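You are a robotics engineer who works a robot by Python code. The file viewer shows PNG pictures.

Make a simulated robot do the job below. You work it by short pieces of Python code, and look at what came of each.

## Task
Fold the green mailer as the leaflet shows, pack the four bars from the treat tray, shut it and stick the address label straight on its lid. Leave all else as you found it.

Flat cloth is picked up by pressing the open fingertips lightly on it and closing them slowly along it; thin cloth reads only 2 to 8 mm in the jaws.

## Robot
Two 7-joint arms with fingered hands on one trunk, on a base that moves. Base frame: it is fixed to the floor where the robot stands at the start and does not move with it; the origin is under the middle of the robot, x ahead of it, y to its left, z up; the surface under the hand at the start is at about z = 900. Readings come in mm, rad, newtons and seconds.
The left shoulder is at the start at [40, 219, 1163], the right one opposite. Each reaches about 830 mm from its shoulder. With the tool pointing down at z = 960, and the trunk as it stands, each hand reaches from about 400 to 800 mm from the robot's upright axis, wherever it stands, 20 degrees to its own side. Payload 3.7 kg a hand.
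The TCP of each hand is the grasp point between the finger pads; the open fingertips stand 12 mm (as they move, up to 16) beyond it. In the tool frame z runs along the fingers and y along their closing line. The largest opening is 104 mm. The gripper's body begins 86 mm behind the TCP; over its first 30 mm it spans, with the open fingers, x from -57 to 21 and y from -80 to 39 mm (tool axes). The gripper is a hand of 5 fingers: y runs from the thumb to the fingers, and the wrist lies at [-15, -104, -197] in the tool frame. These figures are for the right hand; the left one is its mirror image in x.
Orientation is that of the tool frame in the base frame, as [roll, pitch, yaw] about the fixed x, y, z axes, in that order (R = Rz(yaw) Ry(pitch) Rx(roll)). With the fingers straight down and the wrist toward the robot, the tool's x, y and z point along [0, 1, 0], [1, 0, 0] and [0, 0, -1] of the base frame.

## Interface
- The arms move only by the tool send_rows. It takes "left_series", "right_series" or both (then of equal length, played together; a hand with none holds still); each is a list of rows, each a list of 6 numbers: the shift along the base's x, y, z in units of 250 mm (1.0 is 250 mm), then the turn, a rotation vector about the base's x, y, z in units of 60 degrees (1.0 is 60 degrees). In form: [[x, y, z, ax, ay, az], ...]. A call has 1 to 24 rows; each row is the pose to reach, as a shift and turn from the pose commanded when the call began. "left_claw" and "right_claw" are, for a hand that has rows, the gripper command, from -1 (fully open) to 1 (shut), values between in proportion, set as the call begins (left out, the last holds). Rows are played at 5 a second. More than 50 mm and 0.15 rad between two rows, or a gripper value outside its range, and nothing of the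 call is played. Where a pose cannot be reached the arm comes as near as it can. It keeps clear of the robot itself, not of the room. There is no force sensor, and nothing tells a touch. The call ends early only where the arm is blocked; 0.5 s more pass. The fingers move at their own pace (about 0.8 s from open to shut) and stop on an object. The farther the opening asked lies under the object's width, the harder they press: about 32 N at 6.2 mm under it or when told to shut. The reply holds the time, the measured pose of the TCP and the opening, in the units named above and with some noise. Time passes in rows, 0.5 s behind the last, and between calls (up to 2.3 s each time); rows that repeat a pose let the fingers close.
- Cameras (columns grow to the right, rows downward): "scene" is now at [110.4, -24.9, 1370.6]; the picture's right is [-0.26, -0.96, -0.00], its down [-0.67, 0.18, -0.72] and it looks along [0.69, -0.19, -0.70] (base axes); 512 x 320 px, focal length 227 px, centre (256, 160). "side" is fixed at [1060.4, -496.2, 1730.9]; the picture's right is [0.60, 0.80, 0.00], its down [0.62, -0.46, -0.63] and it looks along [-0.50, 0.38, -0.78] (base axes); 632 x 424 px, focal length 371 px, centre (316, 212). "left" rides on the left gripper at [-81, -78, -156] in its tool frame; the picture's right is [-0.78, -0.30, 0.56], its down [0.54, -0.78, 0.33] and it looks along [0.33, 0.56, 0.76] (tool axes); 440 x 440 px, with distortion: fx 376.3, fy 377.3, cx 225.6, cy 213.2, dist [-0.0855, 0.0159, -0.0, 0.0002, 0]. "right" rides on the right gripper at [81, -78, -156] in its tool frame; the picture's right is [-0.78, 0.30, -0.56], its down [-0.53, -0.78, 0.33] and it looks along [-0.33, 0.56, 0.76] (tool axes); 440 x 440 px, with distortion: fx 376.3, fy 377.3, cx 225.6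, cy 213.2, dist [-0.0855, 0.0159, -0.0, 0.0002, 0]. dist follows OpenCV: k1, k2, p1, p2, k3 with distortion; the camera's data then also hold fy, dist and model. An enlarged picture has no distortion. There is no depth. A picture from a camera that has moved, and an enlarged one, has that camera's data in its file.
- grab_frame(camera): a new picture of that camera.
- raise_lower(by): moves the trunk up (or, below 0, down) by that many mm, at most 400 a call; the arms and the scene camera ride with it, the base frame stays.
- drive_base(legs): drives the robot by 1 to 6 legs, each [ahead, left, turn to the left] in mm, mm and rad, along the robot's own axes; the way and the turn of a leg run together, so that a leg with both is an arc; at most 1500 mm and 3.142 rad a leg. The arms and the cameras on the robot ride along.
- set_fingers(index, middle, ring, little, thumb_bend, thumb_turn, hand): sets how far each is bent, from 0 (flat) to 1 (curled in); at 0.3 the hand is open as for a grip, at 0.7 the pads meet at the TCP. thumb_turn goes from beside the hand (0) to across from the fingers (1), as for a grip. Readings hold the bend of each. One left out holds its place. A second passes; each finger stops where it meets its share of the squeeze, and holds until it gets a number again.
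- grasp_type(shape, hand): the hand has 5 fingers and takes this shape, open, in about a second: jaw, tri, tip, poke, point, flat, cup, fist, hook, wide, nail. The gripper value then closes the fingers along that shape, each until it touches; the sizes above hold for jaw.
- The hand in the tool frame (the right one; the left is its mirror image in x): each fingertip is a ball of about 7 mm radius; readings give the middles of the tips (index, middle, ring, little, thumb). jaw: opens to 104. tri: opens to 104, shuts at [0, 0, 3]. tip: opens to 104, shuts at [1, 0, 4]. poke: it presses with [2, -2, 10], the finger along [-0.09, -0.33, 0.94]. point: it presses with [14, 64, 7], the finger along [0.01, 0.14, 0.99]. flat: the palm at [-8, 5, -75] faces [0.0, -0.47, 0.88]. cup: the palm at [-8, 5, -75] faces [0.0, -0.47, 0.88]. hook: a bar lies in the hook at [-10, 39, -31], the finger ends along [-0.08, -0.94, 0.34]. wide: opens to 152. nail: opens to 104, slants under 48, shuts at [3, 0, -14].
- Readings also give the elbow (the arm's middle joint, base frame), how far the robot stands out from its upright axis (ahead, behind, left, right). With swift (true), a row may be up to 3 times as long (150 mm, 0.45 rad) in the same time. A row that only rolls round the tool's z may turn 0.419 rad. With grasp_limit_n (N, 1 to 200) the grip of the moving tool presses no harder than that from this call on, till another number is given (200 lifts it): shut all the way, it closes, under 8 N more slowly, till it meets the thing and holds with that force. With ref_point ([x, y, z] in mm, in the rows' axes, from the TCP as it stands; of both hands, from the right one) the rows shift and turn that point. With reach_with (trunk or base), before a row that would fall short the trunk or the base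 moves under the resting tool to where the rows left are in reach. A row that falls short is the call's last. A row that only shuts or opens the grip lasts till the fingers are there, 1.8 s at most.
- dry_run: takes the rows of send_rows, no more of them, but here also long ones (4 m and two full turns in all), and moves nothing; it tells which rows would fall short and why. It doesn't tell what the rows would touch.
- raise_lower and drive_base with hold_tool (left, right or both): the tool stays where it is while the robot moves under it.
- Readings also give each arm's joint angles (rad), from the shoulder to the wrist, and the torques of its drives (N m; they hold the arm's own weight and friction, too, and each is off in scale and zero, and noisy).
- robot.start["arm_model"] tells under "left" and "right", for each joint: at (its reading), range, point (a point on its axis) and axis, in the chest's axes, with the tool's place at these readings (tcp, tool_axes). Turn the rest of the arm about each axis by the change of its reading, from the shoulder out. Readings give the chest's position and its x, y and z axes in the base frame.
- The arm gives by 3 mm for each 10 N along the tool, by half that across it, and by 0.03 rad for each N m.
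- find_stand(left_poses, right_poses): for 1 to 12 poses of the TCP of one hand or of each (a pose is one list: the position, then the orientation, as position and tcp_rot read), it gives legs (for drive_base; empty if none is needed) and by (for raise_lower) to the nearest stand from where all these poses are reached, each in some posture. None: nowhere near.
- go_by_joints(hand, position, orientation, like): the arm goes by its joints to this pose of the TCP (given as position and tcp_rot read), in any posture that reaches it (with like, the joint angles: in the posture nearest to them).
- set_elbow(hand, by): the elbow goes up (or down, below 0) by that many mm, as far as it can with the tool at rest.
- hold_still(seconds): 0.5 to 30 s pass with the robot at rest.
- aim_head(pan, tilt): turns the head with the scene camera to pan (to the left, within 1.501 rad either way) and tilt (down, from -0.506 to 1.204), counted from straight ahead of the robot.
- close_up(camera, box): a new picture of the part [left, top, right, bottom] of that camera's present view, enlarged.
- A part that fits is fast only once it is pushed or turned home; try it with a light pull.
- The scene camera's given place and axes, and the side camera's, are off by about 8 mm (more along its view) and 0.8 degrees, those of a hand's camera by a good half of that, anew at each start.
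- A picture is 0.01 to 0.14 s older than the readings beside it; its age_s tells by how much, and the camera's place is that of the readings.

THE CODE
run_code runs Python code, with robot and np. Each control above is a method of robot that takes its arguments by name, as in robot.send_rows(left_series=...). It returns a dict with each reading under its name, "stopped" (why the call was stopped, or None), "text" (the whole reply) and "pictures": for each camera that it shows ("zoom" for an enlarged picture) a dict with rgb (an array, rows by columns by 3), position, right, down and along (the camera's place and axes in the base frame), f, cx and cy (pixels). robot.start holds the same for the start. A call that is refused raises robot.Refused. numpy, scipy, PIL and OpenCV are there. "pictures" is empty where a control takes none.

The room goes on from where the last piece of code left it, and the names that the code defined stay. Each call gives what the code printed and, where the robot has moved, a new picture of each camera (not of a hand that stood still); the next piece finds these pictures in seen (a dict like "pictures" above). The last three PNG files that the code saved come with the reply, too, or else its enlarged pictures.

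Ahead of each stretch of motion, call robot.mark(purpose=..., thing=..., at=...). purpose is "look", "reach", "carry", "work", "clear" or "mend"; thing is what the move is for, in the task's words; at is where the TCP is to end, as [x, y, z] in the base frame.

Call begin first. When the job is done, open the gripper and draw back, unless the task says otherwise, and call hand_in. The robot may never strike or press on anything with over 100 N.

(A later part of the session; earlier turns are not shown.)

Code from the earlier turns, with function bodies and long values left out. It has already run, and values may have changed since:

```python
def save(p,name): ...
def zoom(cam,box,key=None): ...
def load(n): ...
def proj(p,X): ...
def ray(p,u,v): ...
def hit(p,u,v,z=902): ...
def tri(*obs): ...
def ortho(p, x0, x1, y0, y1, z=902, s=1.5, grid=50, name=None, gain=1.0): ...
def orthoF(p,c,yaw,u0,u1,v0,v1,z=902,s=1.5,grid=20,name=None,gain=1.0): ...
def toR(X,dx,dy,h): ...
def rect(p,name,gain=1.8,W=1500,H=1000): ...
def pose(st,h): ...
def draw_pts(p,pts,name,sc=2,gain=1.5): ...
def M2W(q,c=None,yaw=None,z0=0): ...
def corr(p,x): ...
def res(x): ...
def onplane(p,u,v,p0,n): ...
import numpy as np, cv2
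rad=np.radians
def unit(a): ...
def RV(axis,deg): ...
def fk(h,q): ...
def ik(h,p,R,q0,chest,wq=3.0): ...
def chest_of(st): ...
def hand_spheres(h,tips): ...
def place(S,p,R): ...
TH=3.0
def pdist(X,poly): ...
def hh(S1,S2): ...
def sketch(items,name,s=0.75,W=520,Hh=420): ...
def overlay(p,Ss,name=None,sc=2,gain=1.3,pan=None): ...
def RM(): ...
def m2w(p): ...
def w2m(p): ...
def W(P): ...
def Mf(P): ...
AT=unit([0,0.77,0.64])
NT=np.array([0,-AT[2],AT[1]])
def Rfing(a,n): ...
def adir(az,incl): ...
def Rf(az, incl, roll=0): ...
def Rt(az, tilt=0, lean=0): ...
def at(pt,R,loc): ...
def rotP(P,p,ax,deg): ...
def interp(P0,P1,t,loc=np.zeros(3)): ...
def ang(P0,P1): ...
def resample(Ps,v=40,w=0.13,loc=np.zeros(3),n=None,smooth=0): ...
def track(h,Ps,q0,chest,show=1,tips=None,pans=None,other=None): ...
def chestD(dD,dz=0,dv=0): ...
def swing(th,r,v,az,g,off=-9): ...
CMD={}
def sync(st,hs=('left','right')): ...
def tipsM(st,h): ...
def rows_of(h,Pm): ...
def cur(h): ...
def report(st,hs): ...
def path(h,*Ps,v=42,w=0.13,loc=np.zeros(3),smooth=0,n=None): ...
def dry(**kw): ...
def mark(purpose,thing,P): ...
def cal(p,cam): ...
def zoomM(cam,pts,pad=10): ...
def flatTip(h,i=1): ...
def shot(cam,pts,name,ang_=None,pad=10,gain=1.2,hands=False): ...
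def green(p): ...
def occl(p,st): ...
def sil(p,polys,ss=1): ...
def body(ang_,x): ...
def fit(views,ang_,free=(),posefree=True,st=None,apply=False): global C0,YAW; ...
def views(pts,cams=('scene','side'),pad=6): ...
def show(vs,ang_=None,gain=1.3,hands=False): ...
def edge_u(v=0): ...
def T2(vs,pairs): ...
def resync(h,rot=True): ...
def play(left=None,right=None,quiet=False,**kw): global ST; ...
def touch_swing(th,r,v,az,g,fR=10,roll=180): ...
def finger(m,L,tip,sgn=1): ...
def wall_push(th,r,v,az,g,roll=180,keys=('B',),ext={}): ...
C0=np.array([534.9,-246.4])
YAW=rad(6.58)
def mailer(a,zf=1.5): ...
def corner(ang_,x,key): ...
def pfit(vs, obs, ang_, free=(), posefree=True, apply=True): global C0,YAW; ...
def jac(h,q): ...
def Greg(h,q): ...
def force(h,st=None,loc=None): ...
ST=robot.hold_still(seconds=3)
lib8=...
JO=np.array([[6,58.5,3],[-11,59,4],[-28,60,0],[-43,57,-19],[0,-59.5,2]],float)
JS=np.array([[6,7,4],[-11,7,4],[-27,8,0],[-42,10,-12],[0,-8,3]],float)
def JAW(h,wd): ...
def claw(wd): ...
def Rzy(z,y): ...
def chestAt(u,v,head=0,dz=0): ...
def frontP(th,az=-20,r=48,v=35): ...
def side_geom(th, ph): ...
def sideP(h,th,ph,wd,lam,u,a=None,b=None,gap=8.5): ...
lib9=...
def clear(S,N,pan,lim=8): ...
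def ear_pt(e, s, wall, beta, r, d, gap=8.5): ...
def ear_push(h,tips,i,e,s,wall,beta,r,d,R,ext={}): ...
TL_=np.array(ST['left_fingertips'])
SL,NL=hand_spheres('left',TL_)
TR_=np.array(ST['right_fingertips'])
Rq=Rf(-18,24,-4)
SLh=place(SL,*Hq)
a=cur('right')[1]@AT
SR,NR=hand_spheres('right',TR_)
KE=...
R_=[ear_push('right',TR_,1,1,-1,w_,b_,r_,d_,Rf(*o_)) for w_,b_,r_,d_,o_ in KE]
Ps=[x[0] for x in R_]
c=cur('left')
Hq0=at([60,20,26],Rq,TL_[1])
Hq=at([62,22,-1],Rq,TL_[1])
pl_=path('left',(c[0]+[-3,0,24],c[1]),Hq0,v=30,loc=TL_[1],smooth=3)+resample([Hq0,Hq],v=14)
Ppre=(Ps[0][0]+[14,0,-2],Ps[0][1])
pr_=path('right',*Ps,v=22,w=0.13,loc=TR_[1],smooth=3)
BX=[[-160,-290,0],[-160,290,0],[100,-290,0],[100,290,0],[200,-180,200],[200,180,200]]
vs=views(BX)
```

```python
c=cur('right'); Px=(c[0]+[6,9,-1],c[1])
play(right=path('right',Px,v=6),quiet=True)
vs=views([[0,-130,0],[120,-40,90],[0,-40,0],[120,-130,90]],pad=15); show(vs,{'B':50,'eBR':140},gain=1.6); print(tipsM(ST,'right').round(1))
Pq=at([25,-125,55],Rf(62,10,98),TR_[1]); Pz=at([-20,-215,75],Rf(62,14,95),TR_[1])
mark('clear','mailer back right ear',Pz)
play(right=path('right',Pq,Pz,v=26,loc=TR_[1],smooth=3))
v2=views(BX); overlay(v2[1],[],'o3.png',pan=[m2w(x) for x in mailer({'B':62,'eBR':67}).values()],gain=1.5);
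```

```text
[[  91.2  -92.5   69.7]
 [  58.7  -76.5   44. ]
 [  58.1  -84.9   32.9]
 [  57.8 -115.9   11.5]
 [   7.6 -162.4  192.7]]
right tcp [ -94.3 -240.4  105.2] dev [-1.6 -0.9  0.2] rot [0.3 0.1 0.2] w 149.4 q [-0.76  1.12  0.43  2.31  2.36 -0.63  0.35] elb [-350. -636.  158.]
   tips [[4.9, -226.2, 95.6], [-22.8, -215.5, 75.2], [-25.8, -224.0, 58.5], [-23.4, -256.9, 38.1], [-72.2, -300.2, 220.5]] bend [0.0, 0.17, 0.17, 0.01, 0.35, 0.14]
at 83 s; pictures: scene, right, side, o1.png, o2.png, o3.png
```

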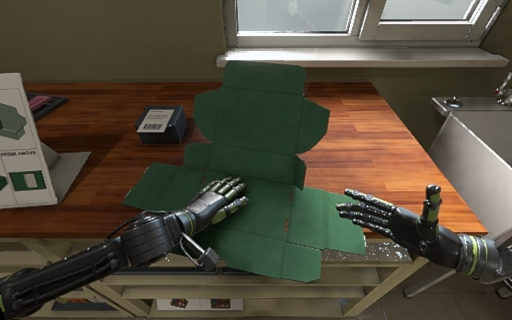

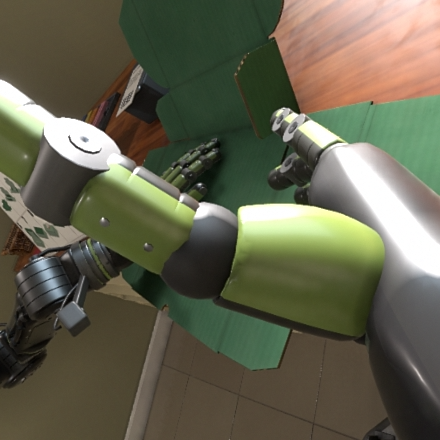

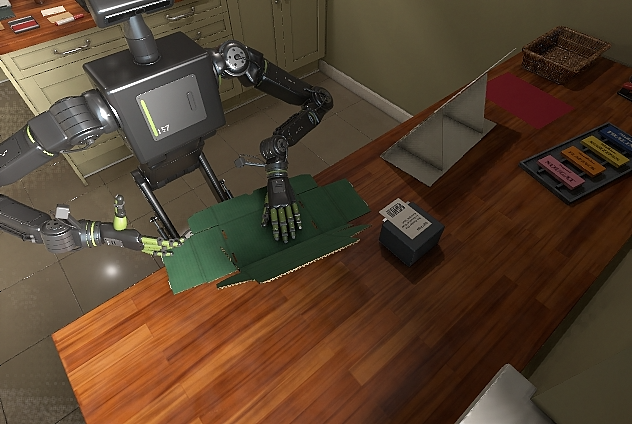

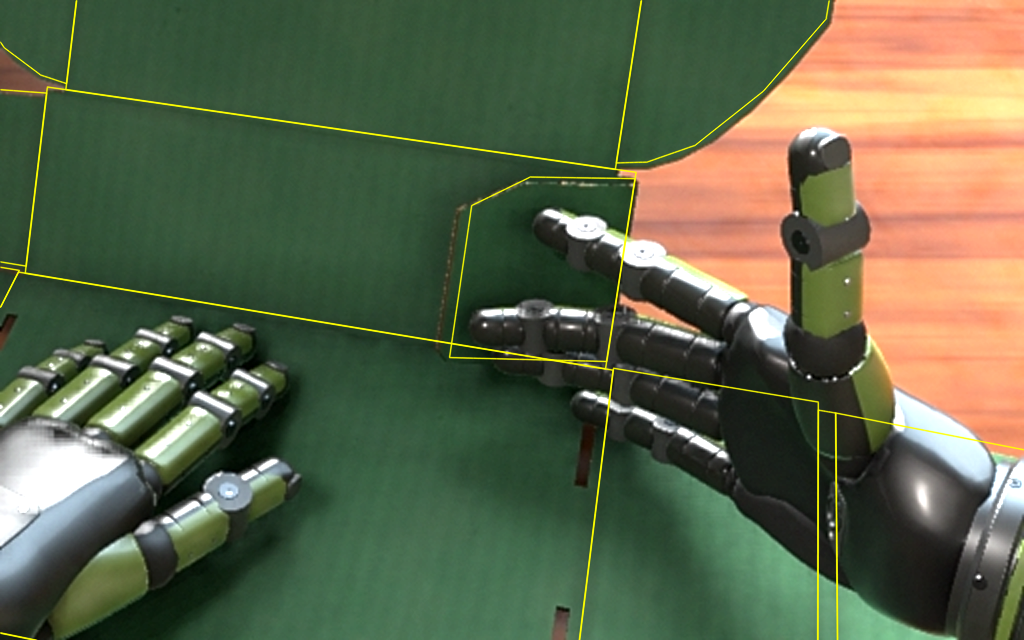

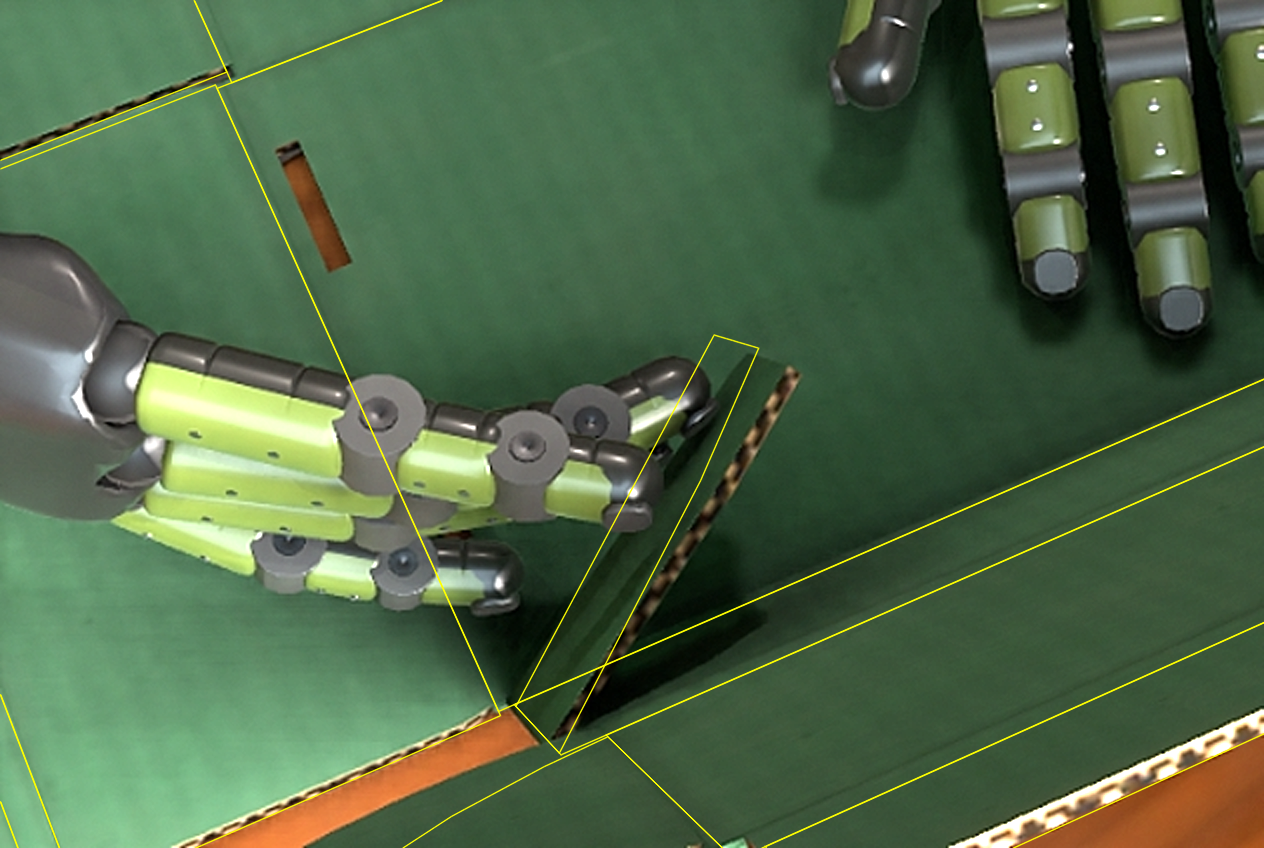

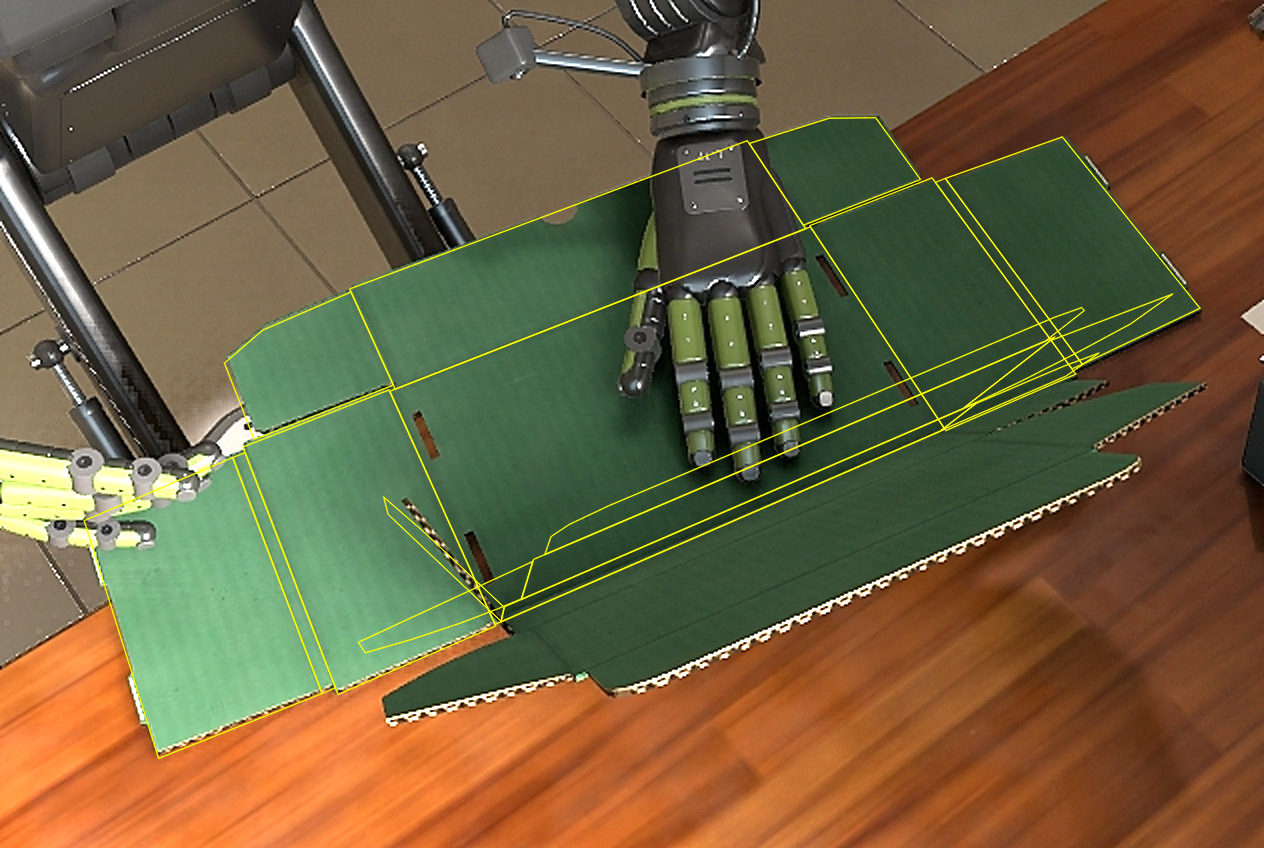

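```python
import inspect
import types
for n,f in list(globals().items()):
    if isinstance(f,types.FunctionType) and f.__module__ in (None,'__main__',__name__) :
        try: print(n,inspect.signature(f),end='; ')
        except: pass
print()
print(report(ST,['left','right']))
print(ST.keys())
print(C0,YAW)
vs=views(np.array([[-200,-300,0],[-200,300,0],[330,300,0],[330,-300,0],[200,0,200]]),['scene','side'])
show(vs,{'B':50,'eBR':72,'fR':6})
```

```text
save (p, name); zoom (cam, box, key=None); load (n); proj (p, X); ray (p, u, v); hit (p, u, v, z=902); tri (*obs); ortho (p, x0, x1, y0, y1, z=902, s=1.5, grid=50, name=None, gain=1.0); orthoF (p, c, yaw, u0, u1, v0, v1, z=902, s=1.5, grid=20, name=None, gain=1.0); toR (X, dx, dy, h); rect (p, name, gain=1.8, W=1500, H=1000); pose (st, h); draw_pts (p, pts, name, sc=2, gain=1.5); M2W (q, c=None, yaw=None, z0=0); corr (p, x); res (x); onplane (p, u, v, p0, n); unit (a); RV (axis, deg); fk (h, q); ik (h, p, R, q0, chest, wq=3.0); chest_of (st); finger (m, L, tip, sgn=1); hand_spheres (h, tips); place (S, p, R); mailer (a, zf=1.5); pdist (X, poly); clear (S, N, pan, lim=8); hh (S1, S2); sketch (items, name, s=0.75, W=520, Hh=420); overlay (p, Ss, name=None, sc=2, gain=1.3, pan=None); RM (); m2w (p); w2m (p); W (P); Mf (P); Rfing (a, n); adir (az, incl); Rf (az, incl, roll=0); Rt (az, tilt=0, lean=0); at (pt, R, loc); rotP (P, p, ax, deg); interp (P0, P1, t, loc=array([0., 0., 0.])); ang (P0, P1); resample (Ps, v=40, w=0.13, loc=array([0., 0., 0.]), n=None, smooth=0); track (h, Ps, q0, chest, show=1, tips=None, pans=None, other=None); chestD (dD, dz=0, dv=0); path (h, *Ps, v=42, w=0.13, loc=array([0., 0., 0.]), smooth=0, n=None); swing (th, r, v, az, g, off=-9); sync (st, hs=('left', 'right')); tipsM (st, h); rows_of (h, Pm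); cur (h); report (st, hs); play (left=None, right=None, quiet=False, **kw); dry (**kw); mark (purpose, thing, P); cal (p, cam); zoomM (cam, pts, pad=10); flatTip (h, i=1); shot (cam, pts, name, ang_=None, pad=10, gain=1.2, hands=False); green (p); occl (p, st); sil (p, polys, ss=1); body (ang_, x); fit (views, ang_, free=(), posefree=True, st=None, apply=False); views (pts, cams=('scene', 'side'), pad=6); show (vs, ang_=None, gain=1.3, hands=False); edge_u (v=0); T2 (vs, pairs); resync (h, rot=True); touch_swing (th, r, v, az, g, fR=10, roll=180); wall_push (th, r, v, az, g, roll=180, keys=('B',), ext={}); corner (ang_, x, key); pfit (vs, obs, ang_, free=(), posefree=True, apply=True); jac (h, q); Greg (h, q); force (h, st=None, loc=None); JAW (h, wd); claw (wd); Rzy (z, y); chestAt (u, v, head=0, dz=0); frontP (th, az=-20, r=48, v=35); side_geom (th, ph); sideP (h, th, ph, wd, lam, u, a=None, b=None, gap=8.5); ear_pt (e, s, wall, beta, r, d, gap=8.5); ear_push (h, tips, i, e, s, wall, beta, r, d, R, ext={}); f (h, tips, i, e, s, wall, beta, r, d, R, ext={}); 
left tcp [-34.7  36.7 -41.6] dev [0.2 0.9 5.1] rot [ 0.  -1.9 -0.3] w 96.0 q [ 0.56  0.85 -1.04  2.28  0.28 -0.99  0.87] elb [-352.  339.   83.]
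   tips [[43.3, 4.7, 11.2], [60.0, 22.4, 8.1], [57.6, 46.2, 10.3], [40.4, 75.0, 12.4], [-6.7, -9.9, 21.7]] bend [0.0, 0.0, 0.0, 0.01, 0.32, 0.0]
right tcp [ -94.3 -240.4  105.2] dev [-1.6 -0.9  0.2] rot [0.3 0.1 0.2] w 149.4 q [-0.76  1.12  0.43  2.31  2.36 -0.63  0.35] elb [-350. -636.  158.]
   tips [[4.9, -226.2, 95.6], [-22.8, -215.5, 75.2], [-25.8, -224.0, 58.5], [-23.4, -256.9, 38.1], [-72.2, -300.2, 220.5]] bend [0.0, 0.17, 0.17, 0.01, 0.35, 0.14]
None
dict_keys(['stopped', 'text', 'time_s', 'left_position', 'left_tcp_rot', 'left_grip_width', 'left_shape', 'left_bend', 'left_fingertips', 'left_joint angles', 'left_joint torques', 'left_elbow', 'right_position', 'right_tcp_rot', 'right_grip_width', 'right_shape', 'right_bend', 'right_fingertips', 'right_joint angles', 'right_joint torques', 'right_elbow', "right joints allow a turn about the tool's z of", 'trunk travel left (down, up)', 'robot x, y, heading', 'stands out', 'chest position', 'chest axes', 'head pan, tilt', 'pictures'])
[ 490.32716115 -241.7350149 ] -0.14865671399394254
at 83 s; pictures: o1.png, o2.png
```

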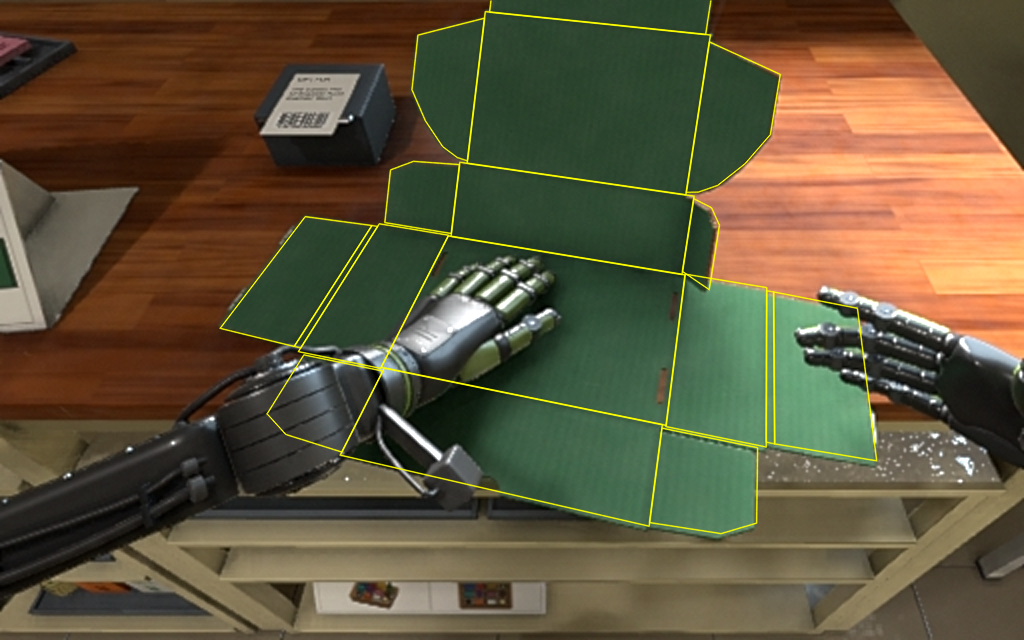

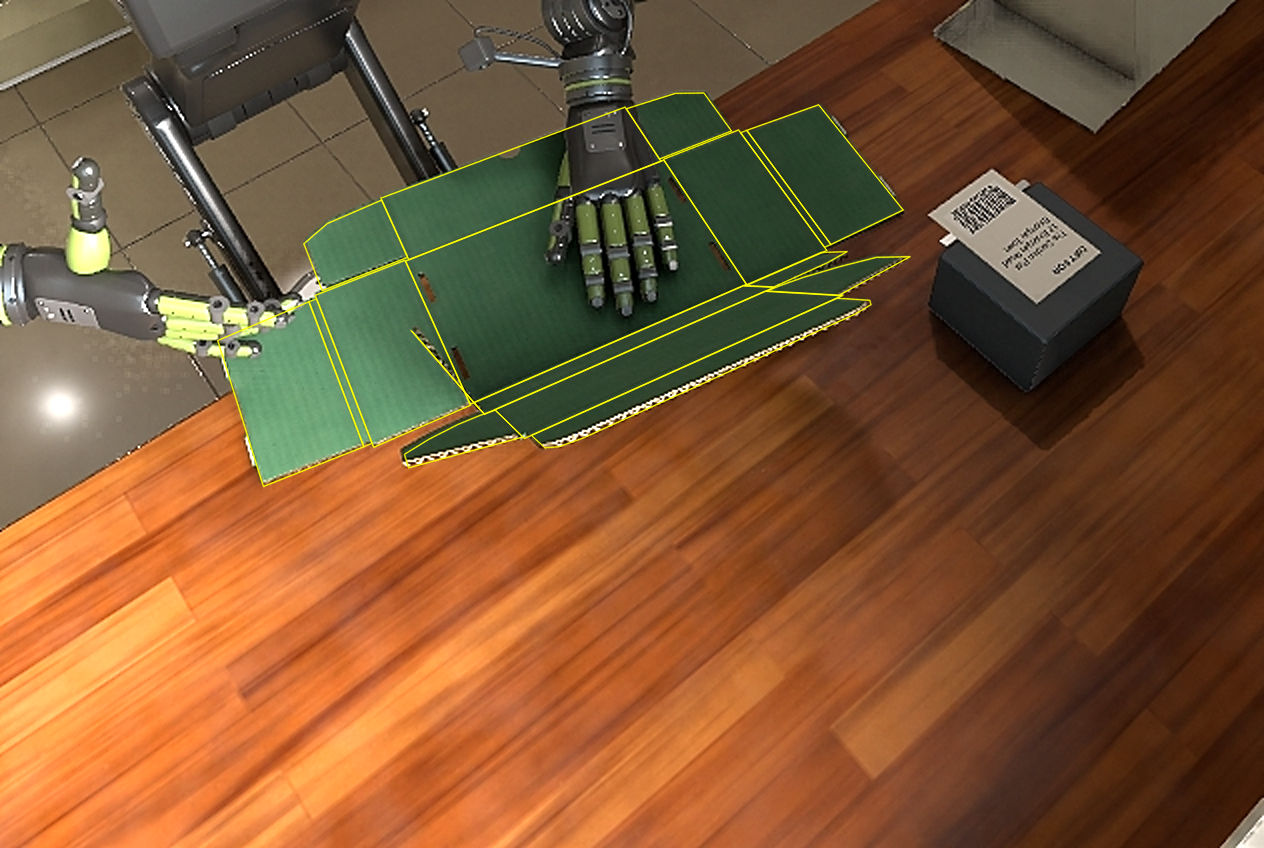

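```python
np.set_printoptions(precision=1,suppress=True,linewidth=170)
pan=mailer({})
for k,v in pan.items(): print(k,np.round(v,1).tolist())
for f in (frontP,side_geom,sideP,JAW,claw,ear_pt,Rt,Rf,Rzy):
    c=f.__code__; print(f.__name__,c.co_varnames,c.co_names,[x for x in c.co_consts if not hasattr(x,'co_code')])
print(JAW('right',66),JAW('left',66),claw(66),claw(9))
for kf in [(0,0,66,20,-60,48),(55,5,66,28,-35,48),(85,15,66,40,-20,48),(86,90,66,65,-10,42),(90,180,9,88,-8,34)]:
    r=sideP('right',*kf); print(kf, r)
print(frontP(0),frontP(90))
```

```text
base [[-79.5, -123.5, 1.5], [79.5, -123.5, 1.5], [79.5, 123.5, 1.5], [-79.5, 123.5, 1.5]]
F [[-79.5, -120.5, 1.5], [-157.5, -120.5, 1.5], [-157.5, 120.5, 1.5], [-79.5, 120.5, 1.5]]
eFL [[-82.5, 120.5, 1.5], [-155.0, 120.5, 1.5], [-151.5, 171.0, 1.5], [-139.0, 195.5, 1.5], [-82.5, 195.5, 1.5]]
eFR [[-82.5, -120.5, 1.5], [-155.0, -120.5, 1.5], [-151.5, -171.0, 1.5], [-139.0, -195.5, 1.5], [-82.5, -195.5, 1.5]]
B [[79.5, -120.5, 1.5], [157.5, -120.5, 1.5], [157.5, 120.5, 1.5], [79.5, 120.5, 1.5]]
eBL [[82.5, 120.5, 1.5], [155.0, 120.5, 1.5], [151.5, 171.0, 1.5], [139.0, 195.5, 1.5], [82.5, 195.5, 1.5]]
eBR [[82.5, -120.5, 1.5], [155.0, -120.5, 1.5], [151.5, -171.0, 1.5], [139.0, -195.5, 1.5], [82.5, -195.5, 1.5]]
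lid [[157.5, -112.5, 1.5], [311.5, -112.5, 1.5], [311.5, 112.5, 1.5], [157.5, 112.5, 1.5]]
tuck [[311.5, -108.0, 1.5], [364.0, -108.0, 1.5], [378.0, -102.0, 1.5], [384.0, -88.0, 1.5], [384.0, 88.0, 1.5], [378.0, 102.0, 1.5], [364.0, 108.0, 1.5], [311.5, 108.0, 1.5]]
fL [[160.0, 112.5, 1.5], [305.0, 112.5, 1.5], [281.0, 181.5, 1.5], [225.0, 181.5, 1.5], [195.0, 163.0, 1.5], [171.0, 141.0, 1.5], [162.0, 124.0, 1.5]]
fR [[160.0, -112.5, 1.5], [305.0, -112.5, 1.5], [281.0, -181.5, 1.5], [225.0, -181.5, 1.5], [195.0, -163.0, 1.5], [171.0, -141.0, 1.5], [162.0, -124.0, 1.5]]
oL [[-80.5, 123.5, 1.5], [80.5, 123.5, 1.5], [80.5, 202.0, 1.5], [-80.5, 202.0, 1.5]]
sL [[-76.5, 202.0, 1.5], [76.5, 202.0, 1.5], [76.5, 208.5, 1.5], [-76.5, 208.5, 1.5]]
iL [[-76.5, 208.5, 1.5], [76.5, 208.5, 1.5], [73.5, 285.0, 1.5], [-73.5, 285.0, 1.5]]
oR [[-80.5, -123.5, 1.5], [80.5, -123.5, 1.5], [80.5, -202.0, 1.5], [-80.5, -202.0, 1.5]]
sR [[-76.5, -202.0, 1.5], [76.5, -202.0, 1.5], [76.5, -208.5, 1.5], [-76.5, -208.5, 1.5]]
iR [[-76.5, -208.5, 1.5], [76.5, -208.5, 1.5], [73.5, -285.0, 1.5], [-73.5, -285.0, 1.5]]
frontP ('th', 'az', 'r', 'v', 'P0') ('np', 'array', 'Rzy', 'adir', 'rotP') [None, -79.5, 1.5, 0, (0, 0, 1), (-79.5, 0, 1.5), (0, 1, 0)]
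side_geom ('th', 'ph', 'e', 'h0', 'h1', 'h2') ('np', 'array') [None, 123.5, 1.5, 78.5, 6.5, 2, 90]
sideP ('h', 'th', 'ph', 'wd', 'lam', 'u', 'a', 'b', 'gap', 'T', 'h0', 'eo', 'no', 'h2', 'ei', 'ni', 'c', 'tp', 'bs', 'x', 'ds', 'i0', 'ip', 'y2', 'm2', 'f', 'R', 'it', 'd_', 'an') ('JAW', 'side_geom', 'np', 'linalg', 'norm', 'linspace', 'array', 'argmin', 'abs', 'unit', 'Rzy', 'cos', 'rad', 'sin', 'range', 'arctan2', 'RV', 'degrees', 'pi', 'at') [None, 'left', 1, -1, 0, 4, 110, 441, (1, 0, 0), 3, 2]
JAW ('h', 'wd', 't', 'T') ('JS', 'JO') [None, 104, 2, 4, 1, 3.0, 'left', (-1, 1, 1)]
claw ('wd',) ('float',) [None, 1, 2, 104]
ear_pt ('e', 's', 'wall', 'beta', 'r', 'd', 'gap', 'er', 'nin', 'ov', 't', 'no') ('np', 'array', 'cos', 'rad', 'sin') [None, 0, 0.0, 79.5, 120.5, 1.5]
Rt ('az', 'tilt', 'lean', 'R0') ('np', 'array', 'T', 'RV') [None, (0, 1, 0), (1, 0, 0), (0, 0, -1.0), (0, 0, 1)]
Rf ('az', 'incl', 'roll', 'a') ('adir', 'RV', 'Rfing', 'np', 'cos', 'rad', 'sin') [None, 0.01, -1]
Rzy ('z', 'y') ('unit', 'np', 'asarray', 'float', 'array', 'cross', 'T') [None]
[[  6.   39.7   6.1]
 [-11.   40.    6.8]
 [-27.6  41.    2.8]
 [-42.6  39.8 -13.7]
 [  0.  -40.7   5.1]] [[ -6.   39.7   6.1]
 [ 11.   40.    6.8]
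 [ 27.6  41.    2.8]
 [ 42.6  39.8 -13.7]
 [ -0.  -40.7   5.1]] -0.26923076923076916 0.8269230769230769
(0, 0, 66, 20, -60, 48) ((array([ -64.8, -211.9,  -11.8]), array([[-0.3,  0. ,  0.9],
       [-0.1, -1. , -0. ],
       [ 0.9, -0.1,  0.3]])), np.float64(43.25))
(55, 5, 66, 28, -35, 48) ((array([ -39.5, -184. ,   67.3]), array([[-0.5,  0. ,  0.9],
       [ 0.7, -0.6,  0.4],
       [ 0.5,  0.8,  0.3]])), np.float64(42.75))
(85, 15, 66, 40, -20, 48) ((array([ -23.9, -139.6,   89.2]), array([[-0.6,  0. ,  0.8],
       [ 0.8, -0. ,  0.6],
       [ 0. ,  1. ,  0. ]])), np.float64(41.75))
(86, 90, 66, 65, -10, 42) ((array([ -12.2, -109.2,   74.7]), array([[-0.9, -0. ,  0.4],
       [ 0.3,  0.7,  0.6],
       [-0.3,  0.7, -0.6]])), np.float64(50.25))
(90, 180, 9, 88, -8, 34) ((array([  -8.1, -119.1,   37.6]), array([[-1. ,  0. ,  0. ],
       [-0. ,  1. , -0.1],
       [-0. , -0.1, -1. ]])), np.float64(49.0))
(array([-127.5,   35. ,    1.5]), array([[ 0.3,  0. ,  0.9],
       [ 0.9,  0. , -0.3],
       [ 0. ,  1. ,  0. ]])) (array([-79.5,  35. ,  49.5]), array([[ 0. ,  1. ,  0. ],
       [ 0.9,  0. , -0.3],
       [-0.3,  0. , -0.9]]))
at 83 s; pictures: none, as the robot has not moved
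```

```python
EAR=np.array([[3,0],[75.5,0],[72,50.5],[59.5,75],[3,75]],float)
def ear_pts(n=25):
    return np.vstack([np.linspace(EAR[i],EAR[(i+1)%5],n) for i in range(1,5)])
EP=ear_pts()
def ear3(th,be):
    t,b=np.radians(th),np.radians(be); r,d=EP[:,0],EP[:,1]
    return np.c_[79.5+r*np.cos(t)-d*np.sin(b)*np.sin(t),120.5+d*np.cos(b),1.5+r*np.sin(t)+d*np.sin(b)*np.cos(t)]
def pen(th,be,ph,ws=90):
    X=ear3(th,be); w=np.radians(ws)
    h1=np.array([123.5,1.5])+78.5*np.array([np.cos(w),np.sin(w)])
    a1=w+np.radians(ph/2); h2=h1+6.5*np.array([np.cos(a1),np.sin(a1)]); a2=w+np.radians(ph)
    e=np.array([np.cos(a2),np.sin(a2)]); n=np.array([-np.sin(a2),np.cos(a2)])
    q=X[:,1:]-h2; s=q@e; dn=q@n
    m=(X[:,0]<76)&(s>0)&(s<76.5)
    p1=(2.0-dn[m]).max() if m.any() else -9
    q=X[:,1:]-np.array([123.5,1.5]); dn=q@np.array([-np.sin(w),np.cos(w)]); m=X[:,0]<80.5
    p2=(2.9-dn[m]).max() if m.any() else -9
    return max(p1,p2)
def simroll(rest,G=0.065,kw=0.0032,b0=72,ws=90):
    th0=rest+G*np.cos(rad(rest))/kw; ke=kw*75/241
    E=lambda t,b: 0.5*kw*(t-th0)**2*np.pi/180+G*np.sin(rad(t))+0.5*ke*(b-b0)**2*np.pi/180
    t,b=rest,90.5; out=[]
    for ph in np.arange(0,171,2.):
        for it in range(60):
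            c=[(E(t+i,b+j)+0.01*max(0,pen(t+i,b+j,ph,ws))**2,t+i,b+j) for i in(-.5,0,.5) for j in(-.5,0,.5) if b+j<=135 and t+i<=92]
            _,t2,b2=min(c)
            if (t2,b2)==(t,b): break
            t,b=t2,b2
        if ph%16==0: out.append((int(ph),t,b,round(pen(t,b,ph,ws),1)))
    return out
for rest in (40,45,50,55,63): print(rest,simroll(rest))
print('front',simroll(70,G=0.004))
```

```text
40 [(0, 40, 90.0, np.float64(-0.1)), (16, 40.0, 92.0, np.float64(0.0)), (32, 39.5, 94.5, np.float64(0.1)), (48, 39.5, 98.5, np.float64(0.0)), (64, 40.0, 104.5, np.float64(0.1)), (80, 40.5, 113.0, np.float64(0.1)), (96, 42.0, 127.0, np.float64(0.2)), (112, 43.0, 135.0, np.float64(8.0)), (128, 43.0, 134.5, np.float64(22.5)), (144, 40.0, 90.0, np.float64(-0.1)), (160, 40.0, 90.0, np.float64(-0.1))]
45 [(0, 45, 90.0, np.float64(-0.1)), (16, 45.0, 92.5, np.float64(-0.2)), (32, 45.0, 96.0, np.float64(-0.3)), (48, 47.5, 100.0, np.float64(-0.0)), (64, 49.5, 106.5, np.float64(-0.0)), (80, 56.5, 115.5, np.float64(0.1)), (96, 61.0, 135.0, np.float64(2.7)), (112, 45.0, 90.0, np.float64(-0.1)), (128, 45.0, 90.0, np.float64(-0.1)), (144, 45.0, 90.0, np.float64(-0.1)), (160, 45.0, 90.0, np.float64(-0.1))]
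50 [(0, 50, 90.0, np.float64(-0.1)), (16, 50.0, 92.0, np.float64(-0.1)), (32, 50.5, 95.0, np.float64(0.0)), (48, 51.5, 99.0, np.float64(0.0)), (64, 56.0, 103.5, np.float64(-0.0)), (80, 56.5, 115.5, np.float64(0.1)), (96, 61.0, 135.0, np.float64(2.7)), (112, 50.0, 90.0, np.float64(-0.1)), (128, 50.0, 90.0, np.float64(-0.1)), (144, 50.0, 90.0, np.float64(-0.1)), (160, 50.0, 90.0, np.float64(-0.1))]
55 [(0, 55, 90.0, np.float64(-0.1)), (16, 55.0, 91.5, np.float64(-0.0)), (32, 56.0, 94.0, np.float64(-0.1)), (48, 55.0, 98.0, np.float64(-0.1)), (64, 57.0, 103.0, np.float64(0.1)), (80, 57.0, 115.5, np.float64(0.1)), (96, 61.5, 135.0, np.float64(2.7)), (112, 55.0, 90.0, np.float64(-0.1)), (128, 55.0, 90.0, np.float64(-0.1)), (144, 55.0, 90.0, np.float64(-0.1)), (160, 55.0, 90.0, np.float64(-0.1))]
63 [(0, 63, 90.0, np.float64(-0.1)), (16, 64.5, 90.5, np.float64(0.1)), (32, 63.0, 93.0, np.float64(-0.0)), (48, 63.5, 96.0, np.float64(0.0)), (64, 74.0, 93.5, np.float64(0.0)), (80, 63.0, 90.0, np.float64(-0.1)), (96, 63.0, 90.0, np.float64(-0.1)), (112, 63.0, 90.0, np.float64(-0.1)), (128, 63.0, 90.0, np.float64(-0.1)), (144, 63.0, 90.0, np.float64(-0.1)), (160, 63.0, 90.0, np.float64(-0.1))]
front [(0, 70, 90.0, np.float64(-0.1)), (16, 70, 90.0, np.float64(-0.0)), (32, 72.5, 90.0, np.float64(-0.1)), (48, 72.5, 90.0, np.float64(-0.1)), (64, 70.5, 90.0, np.float64(-0.1)), (80, 70.0, 90.0, np.float64(-0.1)), (96, 70.0, 90.0, np.float64(-0.1)), (112, 70.0, 90.0, np.float64(-0.1)), (128, 70.0, 90.0, np.float64(-0.1)), (144, 70.0, 90.0, np.float64(-0.1)), (160, 70.0, 90.0, np.float64(-0.1))]
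at 83 s; pictures: none, as the robot has not moved
```

```python
from scipy.optimize import minimize
def earc(th,be):
    t,b=np.radians(th),np.radians(be); P=[]
    V=np.c_[79.5+EAR[:,0]*np.cos(t)-EAR[:,1]*np.sin(b)*np.sin(t),120.5+EAR[:,1]*np.cos(b),1.5+EAR[:,0]*np.sin(t)+EAR[:,1]*np.sin(b)*np.cos(t)]
    for i in range(5):
        a,c=V[i],V[(i+1)%5]
        if a[0]<76: P.append(a)
        if (a[0]-76)*(c[0]-76)<0: P.append(a+(c-a)*(76-a[0])/(c[0]-a[0]))
    return np.array(P) if P else np.zeros((0,3))
def pen2(th,be,ph,ws=90):
    X=earc(th,be); w=np.radians(ws)
    if len(X)==0: return 0
    h0=np.array([123.5,1.5]); h1=h0+78.5*np.array([np.cos(w),np.sin(w)]); a1=w+np.radians(ph/2); h2=h1+6.5*np.array([np.cos(a1),np.sin(a1)]); a2=w+np.radians(ph)
    s=0
    for h,a in((h0,w),(h1,a1),(h2,a2)):
        s+=(np.maximum(0,2.8-(X[:,1:]-h)@np.array([-np.sin(a),np.cos(a)]))**2).sum()
    return s
def simroll(rest,G=0.065,kw=0.0032,b0=72,ws=90,ker=75/241):
    th0=rest+G*np.cos(rad(rest))/kw; ke=kw*ker
    x=np.array([rest,90.]); out=[]
    for ph in np.arange(0,151,1.):
        x0=x.copy()
        F=lambda x:1e3*(0.5*kw*(x[0]-th0)**2*np.pi/180+G*np.sin(rad(x[0]))+0.5*ke*(x[1]-b0)**2*np.pi/180+0.003*pen2(x[0],x[1],ph,ws))
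        for k in range(3): x=minimize(F,x,method='L-BFGS-B',bounds=[(x[0]-2,min(92,x[0]+2)),(x[1]-2,min(135,x[1]+2))]).x
        if ph%15==0: out.append('%d:%.0f/%.0f'%(ph,x[0],x[1]))
    return ' '.join(out)
for rest in (40,45,50,55,60,63,68): print(rest,simroll(rest))
print('front',simroll(70,G=0.004)); print('front',simroll(62,G=0.004))
for rest in (45,50,55,60,63): print('ws80',rest,simroll(rest,ws=78))
```

```text
40 0:40/90 15:38/92 30:36/94 45:34/95 60:31/96 75:27/95 90:24/92 105:22/92 120:21/92 135:19/92 150:17/91
45 0:45/90 15:45/93 30:46/96 45:47/100 60:49/105 75:55/113 90:50/134 105:66/135 120:66/135 135:66/135 150:66/135
50 0:50/90 15:51/92 30:52/95 45:53/98 60:56/103 75:56/112 90:56/132 105:66/135 120:66/135 135:66/135 150:66/135
55 0:55/90 15:56/92 30:56/94 45:56/97 60:56/102 75:57/112 90:57/132 105:66/135 120:66/135 135:66/135 150:66/135
60 0:60/90 15:60/92 30:61/94 45:62/97 60:67/100 75:77/93 90:79/93 105:80/93 120:82/93 135:83/93 150:84/90
63 0:63/90 15:64/91 30:65/93 45:67/95 60:72/96 75:77/93 90:79/93 105:80/93 120:82/93 135:83/93 150:84/90
68 0:68/90 15:69/91 30:70/92 45:73/93 60:76/93 75:77/93 90:79/93 105:80/93 120:82/93 135:84/90 150:84/90
front 0:70/90 15:71/91 30:72/92 45:74/92 60:76/93 75:77/93 90:79/93 105:80/93 120:82/93 135:83/93 150:84/90
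front 0:62/90 15:62/91 30:63/94 45:64/96 60:67/100 75:77/93 90:79/93 105:80/93 120:81/93 135:83/92 150:84/92
ws80 45 0:45/84 15:44/81 30:44/81 45:46/84 60:46/90 75:49/98 90:59/108 105:25/108 120:24/135 135:14/135 150:13/111
ws80 50 0:50/84 15:49/82 30:49/82 45:51/84 60:52/88 75:57/94 90:59/108 105:64/135 120:66/135 135:66/135 150:66/135
ws80 55 0:55/84 15:54/82 30:54/82 45:55/83 60:58/86 75:63/89 90:76/86 105:82/88 120:88/89 135:92/89 150:92/88
ws80 60 0:60/84 15:59/83 30:59/83 45:59/83 60:62/84 75:65/87 90:76/86 105:82/88 120:88/89 135:92/89 150:92/88
ws80 63 0:63/84 15:62/84 30:62/84 45:62/84 60:62/84 75:68/85 90:76/86 105:82/88 120:88/89 135:92/89 150:92/88
at 83 s; pictures: none, as the robot has not moved
```

```python
for ws in (72,66,60,54):
    for rest in (42,46,50,54): print(ws,rest,simroll(rest,ws=ws))
```

```text
72 42 0:42/84 15:42/76 30:42/76 45:42/77 60:42/83 75:43/92 90:46/107 105:25/73 120:23/73 135:22/73 150:20/73
72 46 0:46/84 15:46/77 30:46/77 45:46/77 60:47/82 75:49/90 90:58/99 105:50/132 120:30/133 135:14/135 150:15/135
72 50 0:50/84 15:49/77 30:49/77 45:49/77 60:51/81 75:54/88 90:61/96 105:54/131 120:66/135 135:66/135 150:66/135
72 54 0:54/84 15:53/78 30:53/78 45:53/78 60:55/80 75:58/85 90:61/96 105:56/131 120:66/135 135:66/135 150:66/135
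66 42 0:42/84 15:42/72 30:42/72 45:42/72 60:41/74 75:37/79 90:32/84 105:26/96 120:27/126 135:14/135 150:14/135
66 46 0:46/84 15:46/72 30:46/72 45:46/72 60:46/74 75:47/83 90:52/96 105:54/121 120:30/128 135:14/135 150:15/135
66 50 0:50/84 15:50/73 30:50/73 45:50/73 60:50/74 75:52/82 90:58/92 105:55/120 120:66/135 135:66/135 150:66/135
66 54 0:54/84 15:54/74 30:54/74 45:54/74 60:54/74 75:56/80 90:62/87 105:59/120 120:66/135 135:66/135 150:66/135
60 42 0:42/84 15:42/72 30:42/72 45:42/72 60:42/72 75:40/75 90:35/81 105:28/94 120:27/120 135:14/135 150:14/135
60 46 0:46/84 15:46/72 30:46/72 45:46/72 60:46/72 75:46/76 90:49/89 105:57/110 120:30/122 135:14/135 150:14/135
60 50 0:50/84 15:50/72 30:50/72 45:50/72 60:50/72 75:50/75 90:54/87 105:57/109 120:66/135 135:66/135 150:66/135
60 54 0:54/84 15:54/72 30:54/72 45:54/72 60:54/72 75:54/73 90:58/84 105:58/109 120:66/135 135:66/135 150:66/135
54 42 0:42/84 15:42/72 30:42/72 45:42/72 60:42/72 75:42/72 90:38/78 105:31/90 120:28/115 135:13/135 150:14/135
54 46 0:46/84 15:46/72 30:46/72 45:46/72 60:46/72 75:46/72 90:47/82 105:55/102 120:30/117 135:14/135 150:14/135
54 50 0:50/84 15:50/72 30:50/72 45:50/72 60:50/72 75:50/72 90:52/81 105:60/97 120:56/135 135:66/135 150:66/135
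54 54 0:54/84 15:54/72 30:54/72 45:54/72 60:54/72 75:54/72 90:56/78 105:61/97 120:57/135 135:66/135 150:66/135
at 83 s; pictures: none, as the robot has not moved
```

```python
import dis
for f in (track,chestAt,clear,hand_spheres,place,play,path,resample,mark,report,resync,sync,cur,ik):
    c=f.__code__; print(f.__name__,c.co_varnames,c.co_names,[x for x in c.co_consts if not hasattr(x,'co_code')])
qL=np.array(ST['left_joint angles']); qR=np.array(ST['right_joint angles'])
ch=chestAt(-530,-10,0,0)
r=track('left',[frontP(t,-25) for t in range(0,146,10)],qL,ch,1)
print(type(r))
print(CMD.keys(), CMD['left'])
```

```text
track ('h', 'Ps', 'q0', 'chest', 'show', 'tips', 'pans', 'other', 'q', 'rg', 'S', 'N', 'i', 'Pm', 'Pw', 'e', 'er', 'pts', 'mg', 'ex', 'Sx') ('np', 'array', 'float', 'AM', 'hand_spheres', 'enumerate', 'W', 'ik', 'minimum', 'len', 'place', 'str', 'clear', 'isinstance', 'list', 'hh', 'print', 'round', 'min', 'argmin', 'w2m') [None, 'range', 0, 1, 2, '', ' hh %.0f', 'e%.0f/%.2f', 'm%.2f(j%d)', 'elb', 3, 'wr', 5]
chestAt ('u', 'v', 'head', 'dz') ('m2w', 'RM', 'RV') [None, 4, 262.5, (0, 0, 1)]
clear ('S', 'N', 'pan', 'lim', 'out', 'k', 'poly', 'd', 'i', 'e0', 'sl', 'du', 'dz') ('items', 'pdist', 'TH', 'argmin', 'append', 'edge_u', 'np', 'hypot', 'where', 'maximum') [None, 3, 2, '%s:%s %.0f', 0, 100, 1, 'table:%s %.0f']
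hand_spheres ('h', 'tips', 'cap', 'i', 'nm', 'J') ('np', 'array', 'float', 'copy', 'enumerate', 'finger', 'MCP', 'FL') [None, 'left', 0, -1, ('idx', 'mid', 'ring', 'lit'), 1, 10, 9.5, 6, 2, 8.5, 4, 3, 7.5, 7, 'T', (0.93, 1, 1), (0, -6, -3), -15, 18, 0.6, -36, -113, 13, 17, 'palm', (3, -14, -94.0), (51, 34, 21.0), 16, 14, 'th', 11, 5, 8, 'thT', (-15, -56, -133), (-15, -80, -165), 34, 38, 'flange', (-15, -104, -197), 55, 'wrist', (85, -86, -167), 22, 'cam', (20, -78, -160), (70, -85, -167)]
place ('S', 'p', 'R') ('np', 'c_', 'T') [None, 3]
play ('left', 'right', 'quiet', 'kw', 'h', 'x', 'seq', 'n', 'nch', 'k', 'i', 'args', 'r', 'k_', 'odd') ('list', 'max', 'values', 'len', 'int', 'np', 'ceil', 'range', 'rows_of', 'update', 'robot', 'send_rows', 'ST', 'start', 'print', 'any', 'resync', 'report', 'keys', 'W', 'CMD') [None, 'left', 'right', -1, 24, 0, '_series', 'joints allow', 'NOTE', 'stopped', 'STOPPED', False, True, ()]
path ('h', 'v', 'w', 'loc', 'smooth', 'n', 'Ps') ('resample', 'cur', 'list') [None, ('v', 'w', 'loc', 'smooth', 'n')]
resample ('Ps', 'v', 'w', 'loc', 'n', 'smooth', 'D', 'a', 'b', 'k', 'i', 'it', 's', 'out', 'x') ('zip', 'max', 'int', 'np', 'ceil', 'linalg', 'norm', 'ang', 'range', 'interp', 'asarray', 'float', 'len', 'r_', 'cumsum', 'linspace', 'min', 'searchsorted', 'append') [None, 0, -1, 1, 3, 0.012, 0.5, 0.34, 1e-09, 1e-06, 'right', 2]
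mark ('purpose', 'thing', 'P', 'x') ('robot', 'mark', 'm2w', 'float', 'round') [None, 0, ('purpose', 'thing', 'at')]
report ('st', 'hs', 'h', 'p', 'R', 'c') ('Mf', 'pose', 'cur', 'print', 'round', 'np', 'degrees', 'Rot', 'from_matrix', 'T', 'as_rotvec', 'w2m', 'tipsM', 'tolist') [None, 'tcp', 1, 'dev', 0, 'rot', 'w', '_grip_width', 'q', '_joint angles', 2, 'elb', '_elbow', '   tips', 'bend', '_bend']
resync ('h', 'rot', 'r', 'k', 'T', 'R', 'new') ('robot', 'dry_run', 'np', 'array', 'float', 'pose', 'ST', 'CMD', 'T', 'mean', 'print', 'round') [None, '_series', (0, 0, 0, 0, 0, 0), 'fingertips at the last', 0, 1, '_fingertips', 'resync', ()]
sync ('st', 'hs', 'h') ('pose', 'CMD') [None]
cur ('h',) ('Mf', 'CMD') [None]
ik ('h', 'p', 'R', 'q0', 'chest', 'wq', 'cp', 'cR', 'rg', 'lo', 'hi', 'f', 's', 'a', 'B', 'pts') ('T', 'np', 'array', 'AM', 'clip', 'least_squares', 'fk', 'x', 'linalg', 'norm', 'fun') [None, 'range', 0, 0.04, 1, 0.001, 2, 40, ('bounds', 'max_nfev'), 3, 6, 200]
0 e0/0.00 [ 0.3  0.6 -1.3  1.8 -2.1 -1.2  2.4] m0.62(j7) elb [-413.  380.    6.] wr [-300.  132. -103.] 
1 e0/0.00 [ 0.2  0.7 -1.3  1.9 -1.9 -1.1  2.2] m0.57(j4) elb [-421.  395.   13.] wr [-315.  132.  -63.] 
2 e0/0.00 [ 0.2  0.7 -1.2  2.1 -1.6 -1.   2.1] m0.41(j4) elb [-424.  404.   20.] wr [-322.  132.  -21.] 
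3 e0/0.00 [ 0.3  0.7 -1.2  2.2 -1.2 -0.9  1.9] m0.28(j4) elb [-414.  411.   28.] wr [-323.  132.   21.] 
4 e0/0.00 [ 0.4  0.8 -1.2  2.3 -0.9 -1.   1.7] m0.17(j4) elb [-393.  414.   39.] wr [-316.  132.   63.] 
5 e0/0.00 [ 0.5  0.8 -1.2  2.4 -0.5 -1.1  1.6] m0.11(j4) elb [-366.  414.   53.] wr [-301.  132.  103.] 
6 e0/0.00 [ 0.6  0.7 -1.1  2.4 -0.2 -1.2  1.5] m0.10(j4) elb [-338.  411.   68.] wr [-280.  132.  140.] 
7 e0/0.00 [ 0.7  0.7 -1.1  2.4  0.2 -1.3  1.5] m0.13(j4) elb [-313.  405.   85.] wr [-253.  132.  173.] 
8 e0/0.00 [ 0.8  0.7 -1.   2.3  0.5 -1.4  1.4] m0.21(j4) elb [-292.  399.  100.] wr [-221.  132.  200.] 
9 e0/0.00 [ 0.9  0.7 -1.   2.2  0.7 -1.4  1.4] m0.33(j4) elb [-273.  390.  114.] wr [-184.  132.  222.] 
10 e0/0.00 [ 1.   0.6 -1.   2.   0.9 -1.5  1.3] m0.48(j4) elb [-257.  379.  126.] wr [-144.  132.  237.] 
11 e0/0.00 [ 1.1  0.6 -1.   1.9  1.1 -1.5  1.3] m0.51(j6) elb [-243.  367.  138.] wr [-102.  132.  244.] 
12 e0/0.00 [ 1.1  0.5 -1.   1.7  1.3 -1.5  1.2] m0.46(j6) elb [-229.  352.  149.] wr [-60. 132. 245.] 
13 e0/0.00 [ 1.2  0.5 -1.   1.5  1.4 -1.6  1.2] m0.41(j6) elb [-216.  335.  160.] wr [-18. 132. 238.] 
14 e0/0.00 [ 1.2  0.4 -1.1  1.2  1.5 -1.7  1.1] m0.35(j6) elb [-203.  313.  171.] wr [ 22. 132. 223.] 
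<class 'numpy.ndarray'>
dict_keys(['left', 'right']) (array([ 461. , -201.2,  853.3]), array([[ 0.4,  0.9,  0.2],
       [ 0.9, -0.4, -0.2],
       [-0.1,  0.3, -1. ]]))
at 83 s; pictures: none, as the robot has not moved
```

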